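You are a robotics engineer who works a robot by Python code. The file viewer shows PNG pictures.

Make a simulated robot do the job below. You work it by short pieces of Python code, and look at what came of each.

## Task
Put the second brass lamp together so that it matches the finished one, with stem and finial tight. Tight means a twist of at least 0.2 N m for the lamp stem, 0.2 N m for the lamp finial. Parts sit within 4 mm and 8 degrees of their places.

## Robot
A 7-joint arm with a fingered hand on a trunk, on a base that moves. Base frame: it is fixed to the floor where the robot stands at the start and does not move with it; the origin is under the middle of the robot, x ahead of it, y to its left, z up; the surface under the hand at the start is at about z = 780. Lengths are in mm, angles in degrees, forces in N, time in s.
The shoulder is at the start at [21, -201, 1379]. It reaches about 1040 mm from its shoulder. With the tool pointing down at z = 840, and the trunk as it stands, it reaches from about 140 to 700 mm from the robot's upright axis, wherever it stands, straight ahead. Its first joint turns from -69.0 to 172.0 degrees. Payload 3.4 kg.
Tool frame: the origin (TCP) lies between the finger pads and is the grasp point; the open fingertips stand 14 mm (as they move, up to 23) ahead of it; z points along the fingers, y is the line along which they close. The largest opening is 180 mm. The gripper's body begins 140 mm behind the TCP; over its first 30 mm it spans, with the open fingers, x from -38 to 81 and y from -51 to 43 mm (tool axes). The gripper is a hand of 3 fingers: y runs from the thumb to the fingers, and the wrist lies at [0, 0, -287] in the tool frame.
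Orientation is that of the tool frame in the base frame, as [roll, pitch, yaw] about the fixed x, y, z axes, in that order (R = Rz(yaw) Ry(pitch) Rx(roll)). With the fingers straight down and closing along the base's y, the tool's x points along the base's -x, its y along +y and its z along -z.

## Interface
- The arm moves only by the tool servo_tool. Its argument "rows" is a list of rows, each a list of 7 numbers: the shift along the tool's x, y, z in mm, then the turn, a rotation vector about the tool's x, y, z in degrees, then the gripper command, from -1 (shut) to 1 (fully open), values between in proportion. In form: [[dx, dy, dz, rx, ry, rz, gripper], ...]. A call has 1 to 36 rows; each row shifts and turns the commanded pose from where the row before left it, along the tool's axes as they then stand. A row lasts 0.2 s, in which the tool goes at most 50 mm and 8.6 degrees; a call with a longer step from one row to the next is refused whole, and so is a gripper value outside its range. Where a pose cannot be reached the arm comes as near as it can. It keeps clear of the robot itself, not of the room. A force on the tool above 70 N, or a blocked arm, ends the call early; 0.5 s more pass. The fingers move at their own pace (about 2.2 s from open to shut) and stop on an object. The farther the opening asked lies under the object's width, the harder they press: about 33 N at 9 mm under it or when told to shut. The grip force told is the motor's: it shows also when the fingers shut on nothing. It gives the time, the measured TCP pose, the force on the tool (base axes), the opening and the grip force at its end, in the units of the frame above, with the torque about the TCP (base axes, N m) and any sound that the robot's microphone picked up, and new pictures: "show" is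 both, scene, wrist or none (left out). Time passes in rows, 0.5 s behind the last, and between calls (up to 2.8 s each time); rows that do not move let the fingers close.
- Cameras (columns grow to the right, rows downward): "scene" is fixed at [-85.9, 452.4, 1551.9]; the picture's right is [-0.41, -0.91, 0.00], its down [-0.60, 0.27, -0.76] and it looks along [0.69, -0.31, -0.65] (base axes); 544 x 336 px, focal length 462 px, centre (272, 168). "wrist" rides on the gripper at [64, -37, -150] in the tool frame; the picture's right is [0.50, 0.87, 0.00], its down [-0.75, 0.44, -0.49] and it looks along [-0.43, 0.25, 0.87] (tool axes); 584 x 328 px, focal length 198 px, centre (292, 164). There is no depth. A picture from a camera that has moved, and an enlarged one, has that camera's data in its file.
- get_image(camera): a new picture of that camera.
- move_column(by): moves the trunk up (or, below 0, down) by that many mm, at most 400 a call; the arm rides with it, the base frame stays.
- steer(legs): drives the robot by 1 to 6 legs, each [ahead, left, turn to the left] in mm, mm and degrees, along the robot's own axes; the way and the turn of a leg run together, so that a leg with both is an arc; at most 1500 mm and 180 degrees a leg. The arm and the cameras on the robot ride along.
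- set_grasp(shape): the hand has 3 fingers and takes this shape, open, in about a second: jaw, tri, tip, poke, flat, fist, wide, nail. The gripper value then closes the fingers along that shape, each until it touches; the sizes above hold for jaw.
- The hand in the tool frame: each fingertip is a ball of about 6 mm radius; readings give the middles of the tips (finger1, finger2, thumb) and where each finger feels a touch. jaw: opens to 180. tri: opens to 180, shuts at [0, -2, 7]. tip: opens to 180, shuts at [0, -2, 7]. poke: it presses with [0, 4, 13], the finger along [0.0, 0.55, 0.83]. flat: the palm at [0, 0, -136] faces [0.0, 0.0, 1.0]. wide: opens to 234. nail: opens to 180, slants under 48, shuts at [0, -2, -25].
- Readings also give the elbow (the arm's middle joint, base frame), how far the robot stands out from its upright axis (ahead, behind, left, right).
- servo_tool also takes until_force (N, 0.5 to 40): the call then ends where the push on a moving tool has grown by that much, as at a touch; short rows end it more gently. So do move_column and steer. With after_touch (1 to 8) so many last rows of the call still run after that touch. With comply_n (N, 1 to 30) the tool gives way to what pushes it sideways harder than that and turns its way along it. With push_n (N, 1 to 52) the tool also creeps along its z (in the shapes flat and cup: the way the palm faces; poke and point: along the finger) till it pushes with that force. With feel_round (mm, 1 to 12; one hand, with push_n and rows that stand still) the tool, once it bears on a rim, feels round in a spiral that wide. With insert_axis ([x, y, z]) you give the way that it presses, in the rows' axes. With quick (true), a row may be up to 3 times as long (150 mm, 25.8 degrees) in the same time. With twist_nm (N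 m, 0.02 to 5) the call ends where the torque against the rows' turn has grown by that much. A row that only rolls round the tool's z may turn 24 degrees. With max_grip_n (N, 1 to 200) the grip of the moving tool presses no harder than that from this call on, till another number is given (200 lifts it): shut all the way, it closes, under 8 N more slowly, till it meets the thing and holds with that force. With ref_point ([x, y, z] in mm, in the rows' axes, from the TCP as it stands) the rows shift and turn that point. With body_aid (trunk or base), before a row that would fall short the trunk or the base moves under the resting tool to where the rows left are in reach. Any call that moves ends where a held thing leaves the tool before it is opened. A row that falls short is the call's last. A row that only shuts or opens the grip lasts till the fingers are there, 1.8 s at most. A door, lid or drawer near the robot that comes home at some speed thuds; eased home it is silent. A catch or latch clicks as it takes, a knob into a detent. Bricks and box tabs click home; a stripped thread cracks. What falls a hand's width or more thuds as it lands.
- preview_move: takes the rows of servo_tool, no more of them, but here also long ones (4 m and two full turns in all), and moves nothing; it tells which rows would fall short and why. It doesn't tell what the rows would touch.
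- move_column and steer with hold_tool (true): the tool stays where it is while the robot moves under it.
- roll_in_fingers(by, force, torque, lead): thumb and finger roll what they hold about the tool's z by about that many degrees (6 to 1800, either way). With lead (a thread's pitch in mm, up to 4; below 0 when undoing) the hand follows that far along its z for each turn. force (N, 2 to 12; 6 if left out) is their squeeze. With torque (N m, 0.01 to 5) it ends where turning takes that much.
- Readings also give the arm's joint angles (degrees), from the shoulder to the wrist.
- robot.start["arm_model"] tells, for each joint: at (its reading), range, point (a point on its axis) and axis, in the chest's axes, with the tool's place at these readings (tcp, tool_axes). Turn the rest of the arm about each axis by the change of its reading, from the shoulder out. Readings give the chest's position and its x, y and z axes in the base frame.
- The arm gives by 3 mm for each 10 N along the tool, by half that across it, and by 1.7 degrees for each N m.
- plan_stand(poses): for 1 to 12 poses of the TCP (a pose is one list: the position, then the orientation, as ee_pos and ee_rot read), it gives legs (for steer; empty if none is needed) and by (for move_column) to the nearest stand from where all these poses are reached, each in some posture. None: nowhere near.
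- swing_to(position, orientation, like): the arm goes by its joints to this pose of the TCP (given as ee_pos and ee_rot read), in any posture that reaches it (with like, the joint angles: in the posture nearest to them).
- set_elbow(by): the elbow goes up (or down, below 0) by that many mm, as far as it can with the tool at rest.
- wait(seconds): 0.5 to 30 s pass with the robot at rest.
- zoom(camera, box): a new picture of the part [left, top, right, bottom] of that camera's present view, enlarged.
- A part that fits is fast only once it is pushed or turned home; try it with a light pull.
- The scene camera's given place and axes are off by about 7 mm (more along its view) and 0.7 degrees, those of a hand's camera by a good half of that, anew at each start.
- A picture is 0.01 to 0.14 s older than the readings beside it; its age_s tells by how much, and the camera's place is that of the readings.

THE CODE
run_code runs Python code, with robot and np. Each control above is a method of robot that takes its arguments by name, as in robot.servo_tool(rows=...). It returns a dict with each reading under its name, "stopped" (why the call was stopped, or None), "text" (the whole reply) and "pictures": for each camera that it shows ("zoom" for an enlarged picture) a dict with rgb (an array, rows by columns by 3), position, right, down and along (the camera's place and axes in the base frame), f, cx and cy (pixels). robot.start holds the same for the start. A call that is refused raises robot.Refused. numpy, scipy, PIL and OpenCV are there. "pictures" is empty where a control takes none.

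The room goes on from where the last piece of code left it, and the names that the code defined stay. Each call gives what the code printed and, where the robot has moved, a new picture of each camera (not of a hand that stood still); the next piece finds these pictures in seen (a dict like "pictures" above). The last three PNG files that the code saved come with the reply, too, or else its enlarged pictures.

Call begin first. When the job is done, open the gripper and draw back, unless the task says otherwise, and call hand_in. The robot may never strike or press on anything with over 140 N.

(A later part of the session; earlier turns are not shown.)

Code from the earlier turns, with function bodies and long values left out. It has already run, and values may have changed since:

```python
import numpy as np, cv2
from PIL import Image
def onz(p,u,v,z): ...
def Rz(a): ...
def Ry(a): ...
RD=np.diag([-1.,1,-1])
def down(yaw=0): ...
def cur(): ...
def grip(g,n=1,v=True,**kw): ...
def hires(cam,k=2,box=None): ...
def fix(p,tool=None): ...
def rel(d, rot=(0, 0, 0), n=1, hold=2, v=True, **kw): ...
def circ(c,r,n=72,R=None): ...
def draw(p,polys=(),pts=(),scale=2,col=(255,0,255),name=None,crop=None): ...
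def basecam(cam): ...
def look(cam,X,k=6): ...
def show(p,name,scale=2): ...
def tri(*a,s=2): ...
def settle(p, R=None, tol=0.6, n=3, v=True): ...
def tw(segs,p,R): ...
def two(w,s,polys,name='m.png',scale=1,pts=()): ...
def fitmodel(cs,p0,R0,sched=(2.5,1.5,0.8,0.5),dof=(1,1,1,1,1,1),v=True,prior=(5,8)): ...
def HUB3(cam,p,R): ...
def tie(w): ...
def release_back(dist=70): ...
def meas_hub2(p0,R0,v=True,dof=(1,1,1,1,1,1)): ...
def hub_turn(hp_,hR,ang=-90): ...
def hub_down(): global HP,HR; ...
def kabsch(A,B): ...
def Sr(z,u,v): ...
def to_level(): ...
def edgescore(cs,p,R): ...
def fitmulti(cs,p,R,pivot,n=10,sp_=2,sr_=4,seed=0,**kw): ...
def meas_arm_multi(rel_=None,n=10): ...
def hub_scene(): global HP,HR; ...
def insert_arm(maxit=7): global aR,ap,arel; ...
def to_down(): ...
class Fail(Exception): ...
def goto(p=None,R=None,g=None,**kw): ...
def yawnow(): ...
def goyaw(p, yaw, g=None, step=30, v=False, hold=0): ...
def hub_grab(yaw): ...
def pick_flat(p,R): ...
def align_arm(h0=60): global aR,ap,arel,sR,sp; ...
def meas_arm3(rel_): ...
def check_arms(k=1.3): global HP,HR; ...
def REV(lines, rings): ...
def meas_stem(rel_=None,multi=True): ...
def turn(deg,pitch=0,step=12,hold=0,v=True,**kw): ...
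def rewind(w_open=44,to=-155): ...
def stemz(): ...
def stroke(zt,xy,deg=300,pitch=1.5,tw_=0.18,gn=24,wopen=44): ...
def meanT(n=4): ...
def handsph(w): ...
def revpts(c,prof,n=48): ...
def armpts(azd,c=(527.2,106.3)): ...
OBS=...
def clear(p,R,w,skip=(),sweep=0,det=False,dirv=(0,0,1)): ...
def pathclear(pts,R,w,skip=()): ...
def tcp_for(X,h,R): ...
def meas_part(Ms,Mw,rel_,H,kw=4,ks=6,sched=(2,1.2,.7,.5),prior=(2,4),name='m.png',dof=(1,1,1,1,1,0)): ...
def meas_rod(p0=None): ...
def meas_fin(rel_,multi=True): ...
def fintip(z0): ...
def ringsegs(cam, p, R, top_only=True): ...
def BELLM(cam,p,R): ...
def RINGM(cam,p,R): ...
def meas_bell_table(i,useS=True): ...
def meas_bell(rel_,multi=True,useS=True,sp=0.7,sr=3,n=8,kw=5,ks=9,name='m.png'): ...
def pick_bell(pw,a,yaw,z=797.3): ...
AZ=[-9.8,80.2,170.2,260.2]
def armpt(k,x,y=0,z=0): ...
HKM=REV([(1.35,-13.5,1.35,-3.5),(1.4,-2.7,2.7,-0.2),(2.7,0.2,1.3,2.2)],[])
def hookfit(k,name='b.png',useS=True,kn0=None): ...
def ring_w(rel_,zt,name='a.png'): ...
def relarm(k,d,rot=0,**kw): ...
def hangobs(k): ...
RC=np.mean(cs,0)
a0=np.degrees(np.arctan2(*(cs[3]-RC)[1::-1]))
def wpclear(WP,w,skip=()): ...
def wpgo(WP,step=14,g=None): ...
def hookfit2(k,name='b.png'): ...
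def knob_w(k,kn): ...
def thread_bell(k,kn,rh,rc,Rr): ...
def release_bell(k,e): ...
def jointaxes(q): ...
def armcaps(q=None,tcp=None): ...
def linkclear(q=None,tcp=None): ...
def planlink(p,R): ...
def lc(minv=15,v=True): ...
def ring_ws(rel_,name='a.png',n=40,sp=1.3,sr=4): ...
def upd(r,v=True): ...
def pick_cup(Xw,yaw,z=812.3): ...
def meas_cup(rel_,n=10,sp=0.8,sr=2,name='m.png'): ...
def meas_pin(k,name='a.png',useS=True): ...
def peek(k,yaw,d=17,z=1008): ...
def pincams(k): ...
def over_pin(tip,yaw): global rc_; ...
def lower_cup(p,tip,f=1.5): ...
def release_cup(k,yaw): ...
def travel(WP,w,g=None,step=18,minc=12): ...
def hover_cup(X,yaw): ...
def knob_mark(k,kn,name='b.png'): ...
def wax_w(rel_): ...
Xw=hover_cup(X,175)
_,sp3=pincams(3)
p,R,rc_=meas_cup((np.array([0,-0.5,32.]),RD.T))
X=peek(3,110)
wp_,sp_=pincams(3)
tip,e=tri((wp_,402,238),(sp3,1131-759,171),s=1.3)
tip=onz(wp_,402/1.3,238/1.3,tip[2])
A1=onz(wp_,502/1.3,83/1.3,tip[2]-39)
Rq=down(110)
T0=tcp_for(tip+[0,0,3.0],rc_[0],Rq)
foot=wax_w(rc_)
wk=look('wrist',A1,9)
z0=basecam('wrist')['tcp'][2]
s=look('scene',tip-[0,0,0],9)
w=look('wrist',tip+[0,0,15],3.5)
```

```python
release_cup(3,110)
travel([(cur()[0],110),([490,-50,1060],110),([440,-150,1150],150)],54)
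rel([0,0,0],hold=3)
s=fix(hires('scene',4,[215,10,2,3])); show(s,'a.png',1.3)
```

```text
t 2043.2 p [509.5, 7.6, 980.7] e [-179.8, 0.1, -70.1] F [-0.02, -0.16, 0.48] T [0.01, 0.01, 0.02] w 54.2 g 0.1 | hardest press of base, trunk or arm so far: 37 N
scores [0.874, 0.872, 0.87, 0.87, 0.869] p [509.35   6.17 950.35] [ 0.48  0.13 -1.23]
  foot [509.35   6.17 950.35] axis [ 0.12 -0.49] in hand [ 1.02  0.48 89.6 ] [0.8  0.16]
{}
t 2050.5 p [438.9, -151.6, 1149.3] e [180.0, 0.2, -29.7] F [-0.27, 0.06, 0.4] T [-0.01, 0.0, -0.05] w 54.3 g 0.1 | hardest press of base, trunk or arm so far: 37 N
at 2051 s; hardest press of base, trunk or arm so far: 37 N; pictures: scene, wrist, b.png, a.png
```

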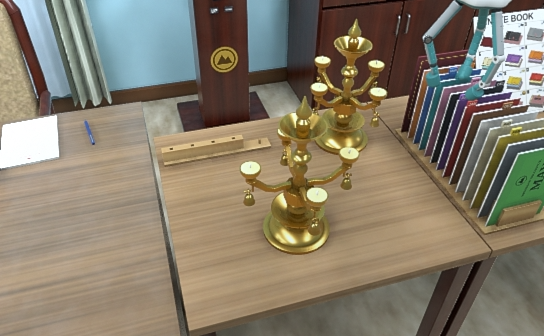

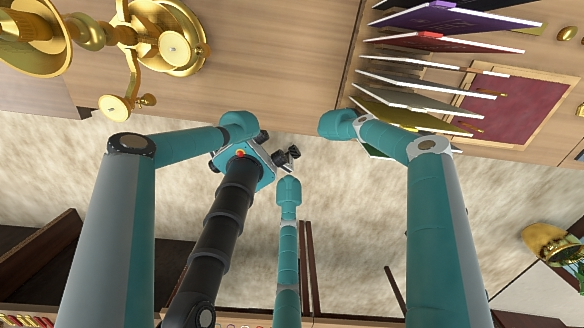

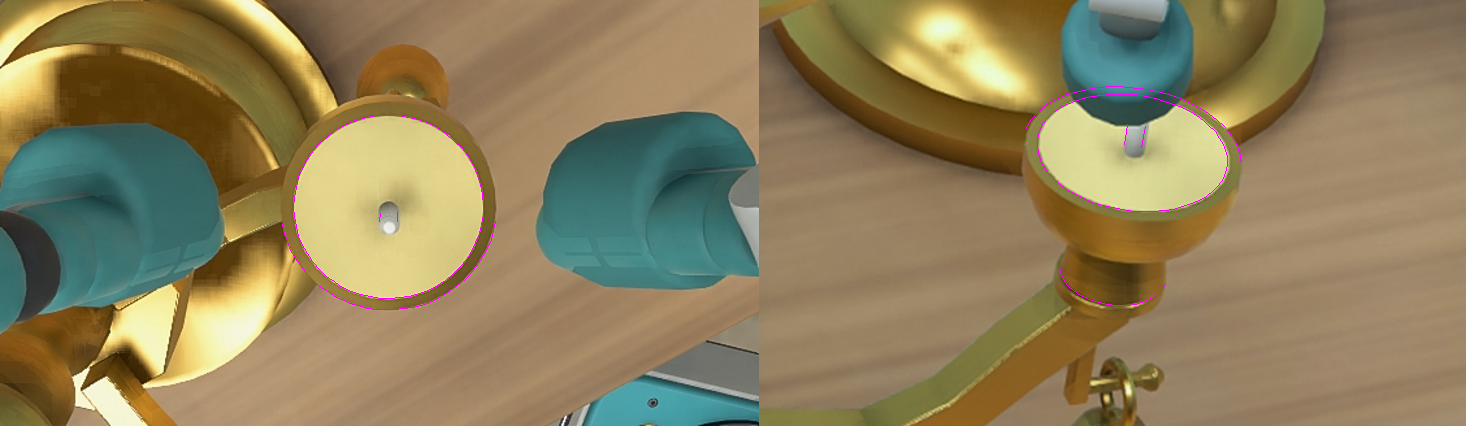

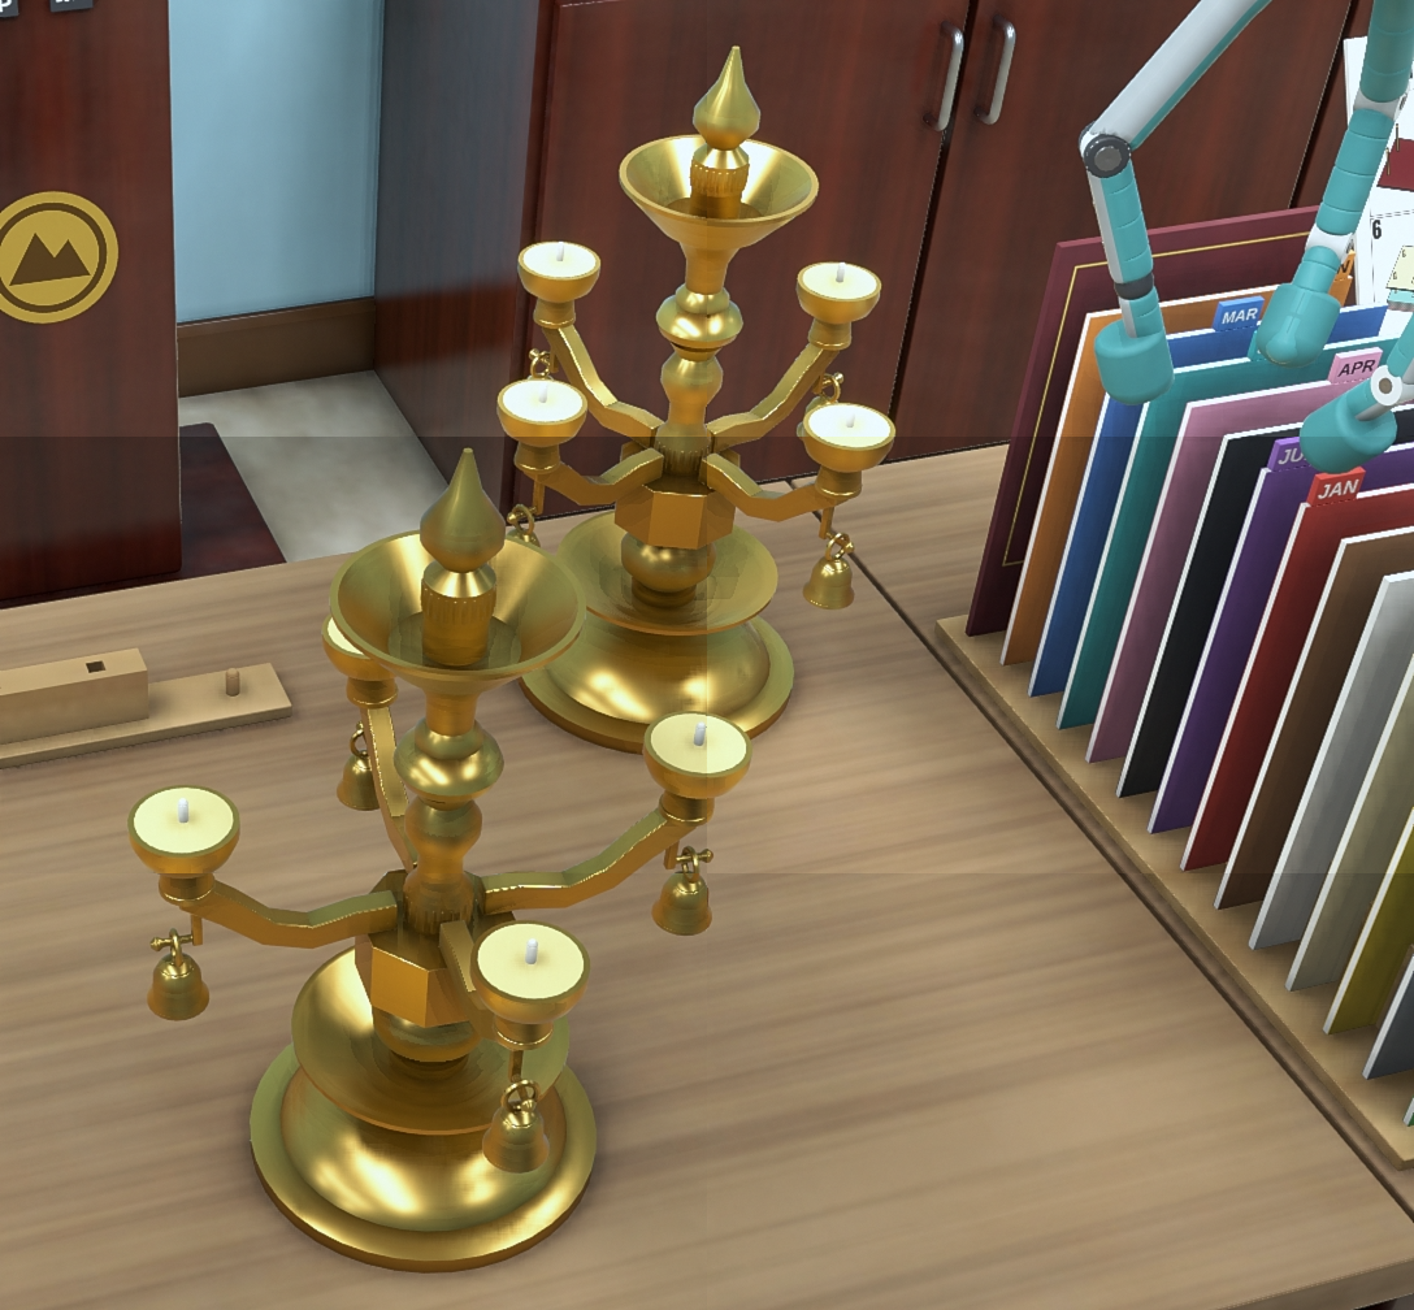

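```python
def bellcheck(kn,az):
    s=look('scene',kn-[0,0,10]-Rz(az)@np.array([6,0,0]),13); s['noteal']=True
    R0=Rz(az)@Ry(87.2); best=[]
    for dx in np.arange(-4,4.1,1):
        for dy in np.arange(-4,4.1,1):
            best.append((edgescore([(s,HKM)],kn+[dx,dy,0],R0),dx,dy))
    _,dx,dy=max(best); p,_=fitmodel([(s,HKM)],kn+[dx,dy,0],R0,dof=(1,1,0,0,0,0),sched=(.8,.5,.35),v=False); e=Rz(az)@np.array([1.,0,0])
    sc=[(edgescore([(s,BELLM)],p-e*d-[0,0,27.8+3.85+0.05*d],Rz(az)),d) for d in np.arange(2,13,0.25)]; d=max(sc)[1]; q=p-e*d-[0,0,27.8+3.85+0.05*d]
    im=draw(s,tw(HKM(s,p,R0),p,R0)+tw(BELLM(s,q,Rz(az)),q,Rz(az)),scale=1.3)[:,170:540]; return d,round(max(sc)[0],2),im
ims=[]
for k in (1,2,3):
    d,sc,im=bellcheck(armpt(k,90.8,0,8.9),AZ[k]); print('mine',k,d,sc); ims.append(im)
d,sc,im=bellcheck(np.r_[(RC+Rz(a0)@np.array([113.2,0,0]))[:2],920.2],a0); print('ref',d,sc); ims.append(im)
Image.fromarray(np.hstack(ims)).save('a.png')
s0=robot.start['pictures']['scene']['rgb']; s1=robot.get_image(camera='scene')['pictures']['scene']['rgb']
Image.fromarray(np.hstack([s0,s1])).resize((1632,504),Image.BICUBIC).save('b.png')
```

```text
mine 1 6.0 0.84
mine 2 10.25 0.74
mine 3 7.0 0.82
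ref 7.5 0.9
at 2051 s; hardest press of base, trunk or arm so far: 37 N; pictures: a.png, b.png
```

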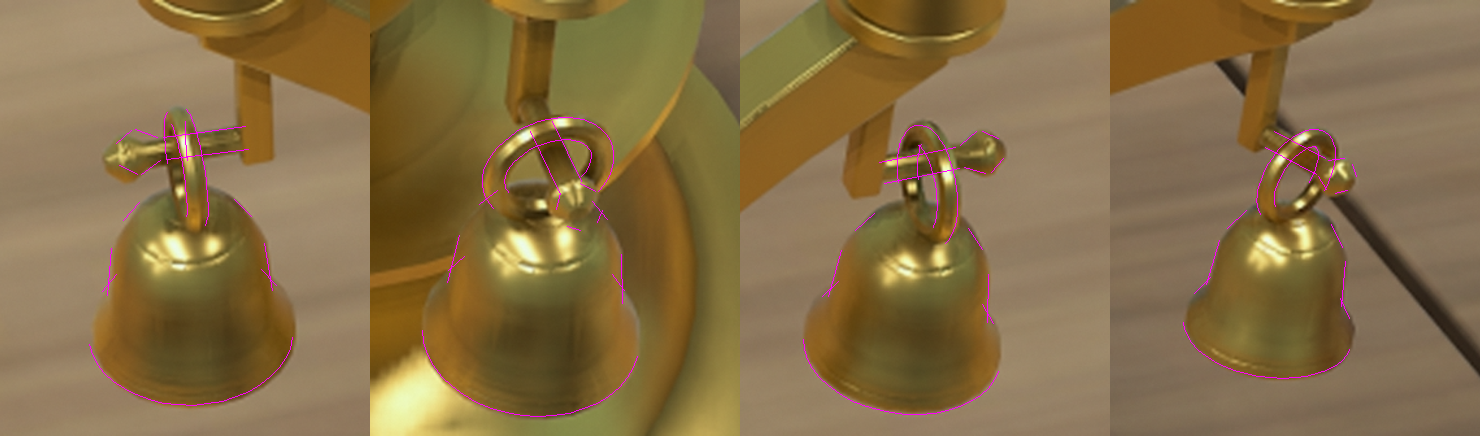

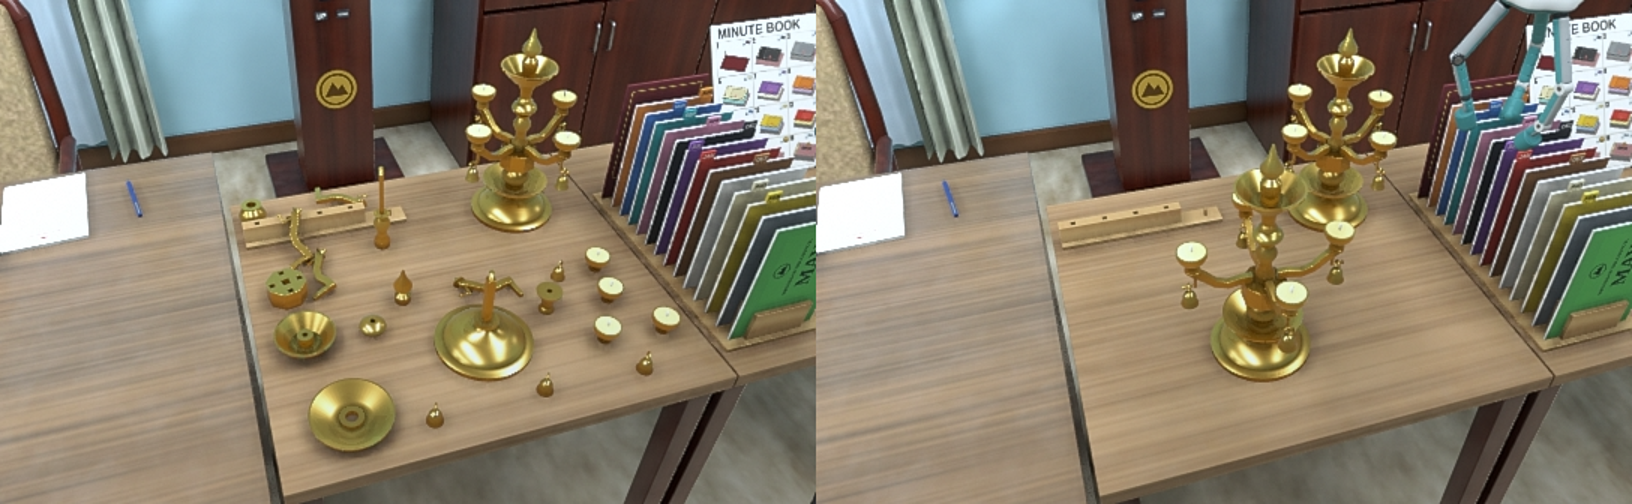

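```python
print(clear(np.array([400,-190,1200.]),down(150),180,det=True))
goto([400,-190,1200],down(150),step=15,hold=1); lc()
grip(1,10); r=upd(robot.wait(seconds=5))
s=look('scene',[526.5,107,945],2.0)
PP=[circ([526.4,107,1065.7],45.7),circ([526.6,106.8,991.4],20.8)]+[circ(armpt(k,78.6,0,69.3),18.4) for k in range(4)]
draw(s,PP,pts=[[526.4,107,1127.5]],scale=2.6,name='a.png')
```

```text
{}
t 2052.7 p [401.9, -189.9, 1200.2] e [-180.0, 0.1, -30.2] F [0.6, -0.3, 0.2] T [-0.05, 0.03, -0.02] w 54.3 g 0.0 | hardest press of base, trunk or arm so far: 37 N
   links {}
t 2056.1 p [401.9, -189.9, 1200.2] e [-179.9, 0.2, -30.3] F [-0.04, -0.12, -0.15] T [-0.01, -0.01, 0.02] w 180.1 g 0.1 | hardest press of base, trunk or arm so far: 37 N
t 2061.1 p [401.9, -189.9, 1200.2] e [-179.9, 0.2, -30.3] F [0.01, 0.05, -0.12] T [-0.01, 0.01, -0.01] w 180.1 g 0.0 | hardest press of base, trunk or arm so far: 37 N
at 2061 s; hardest press of base, trunk or arm so far: 37 N; pictures: scene, wrist, a.png
```

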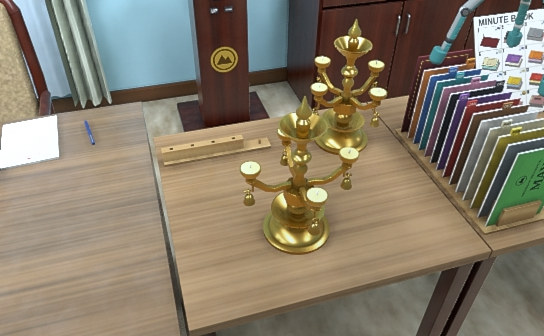

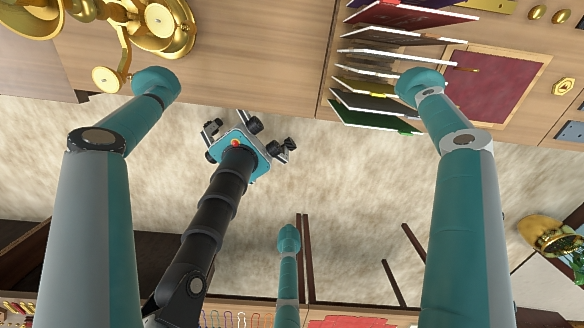

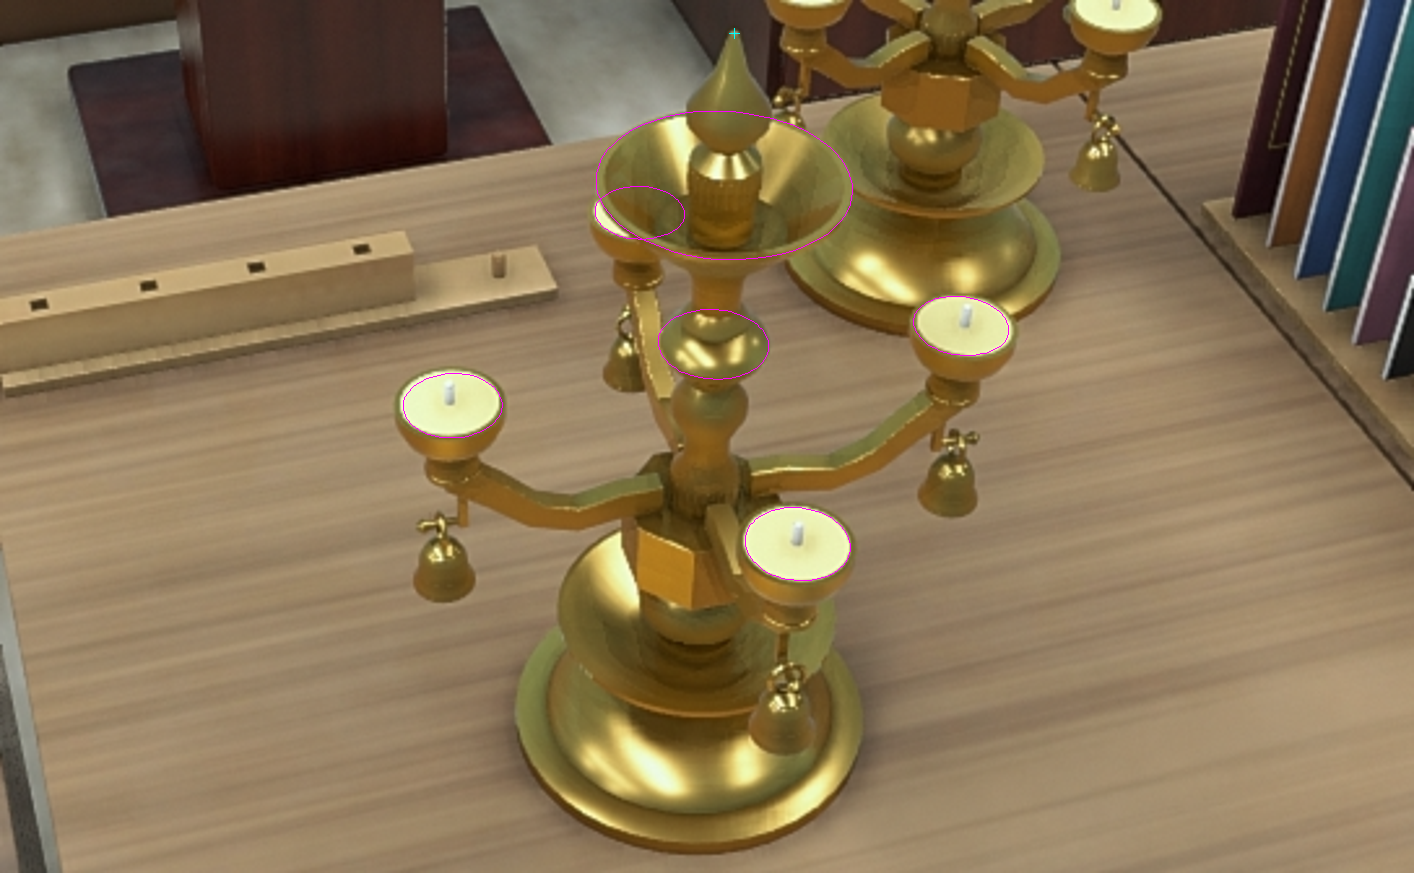

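Request:
hand_in()

```text
Handed in.
```

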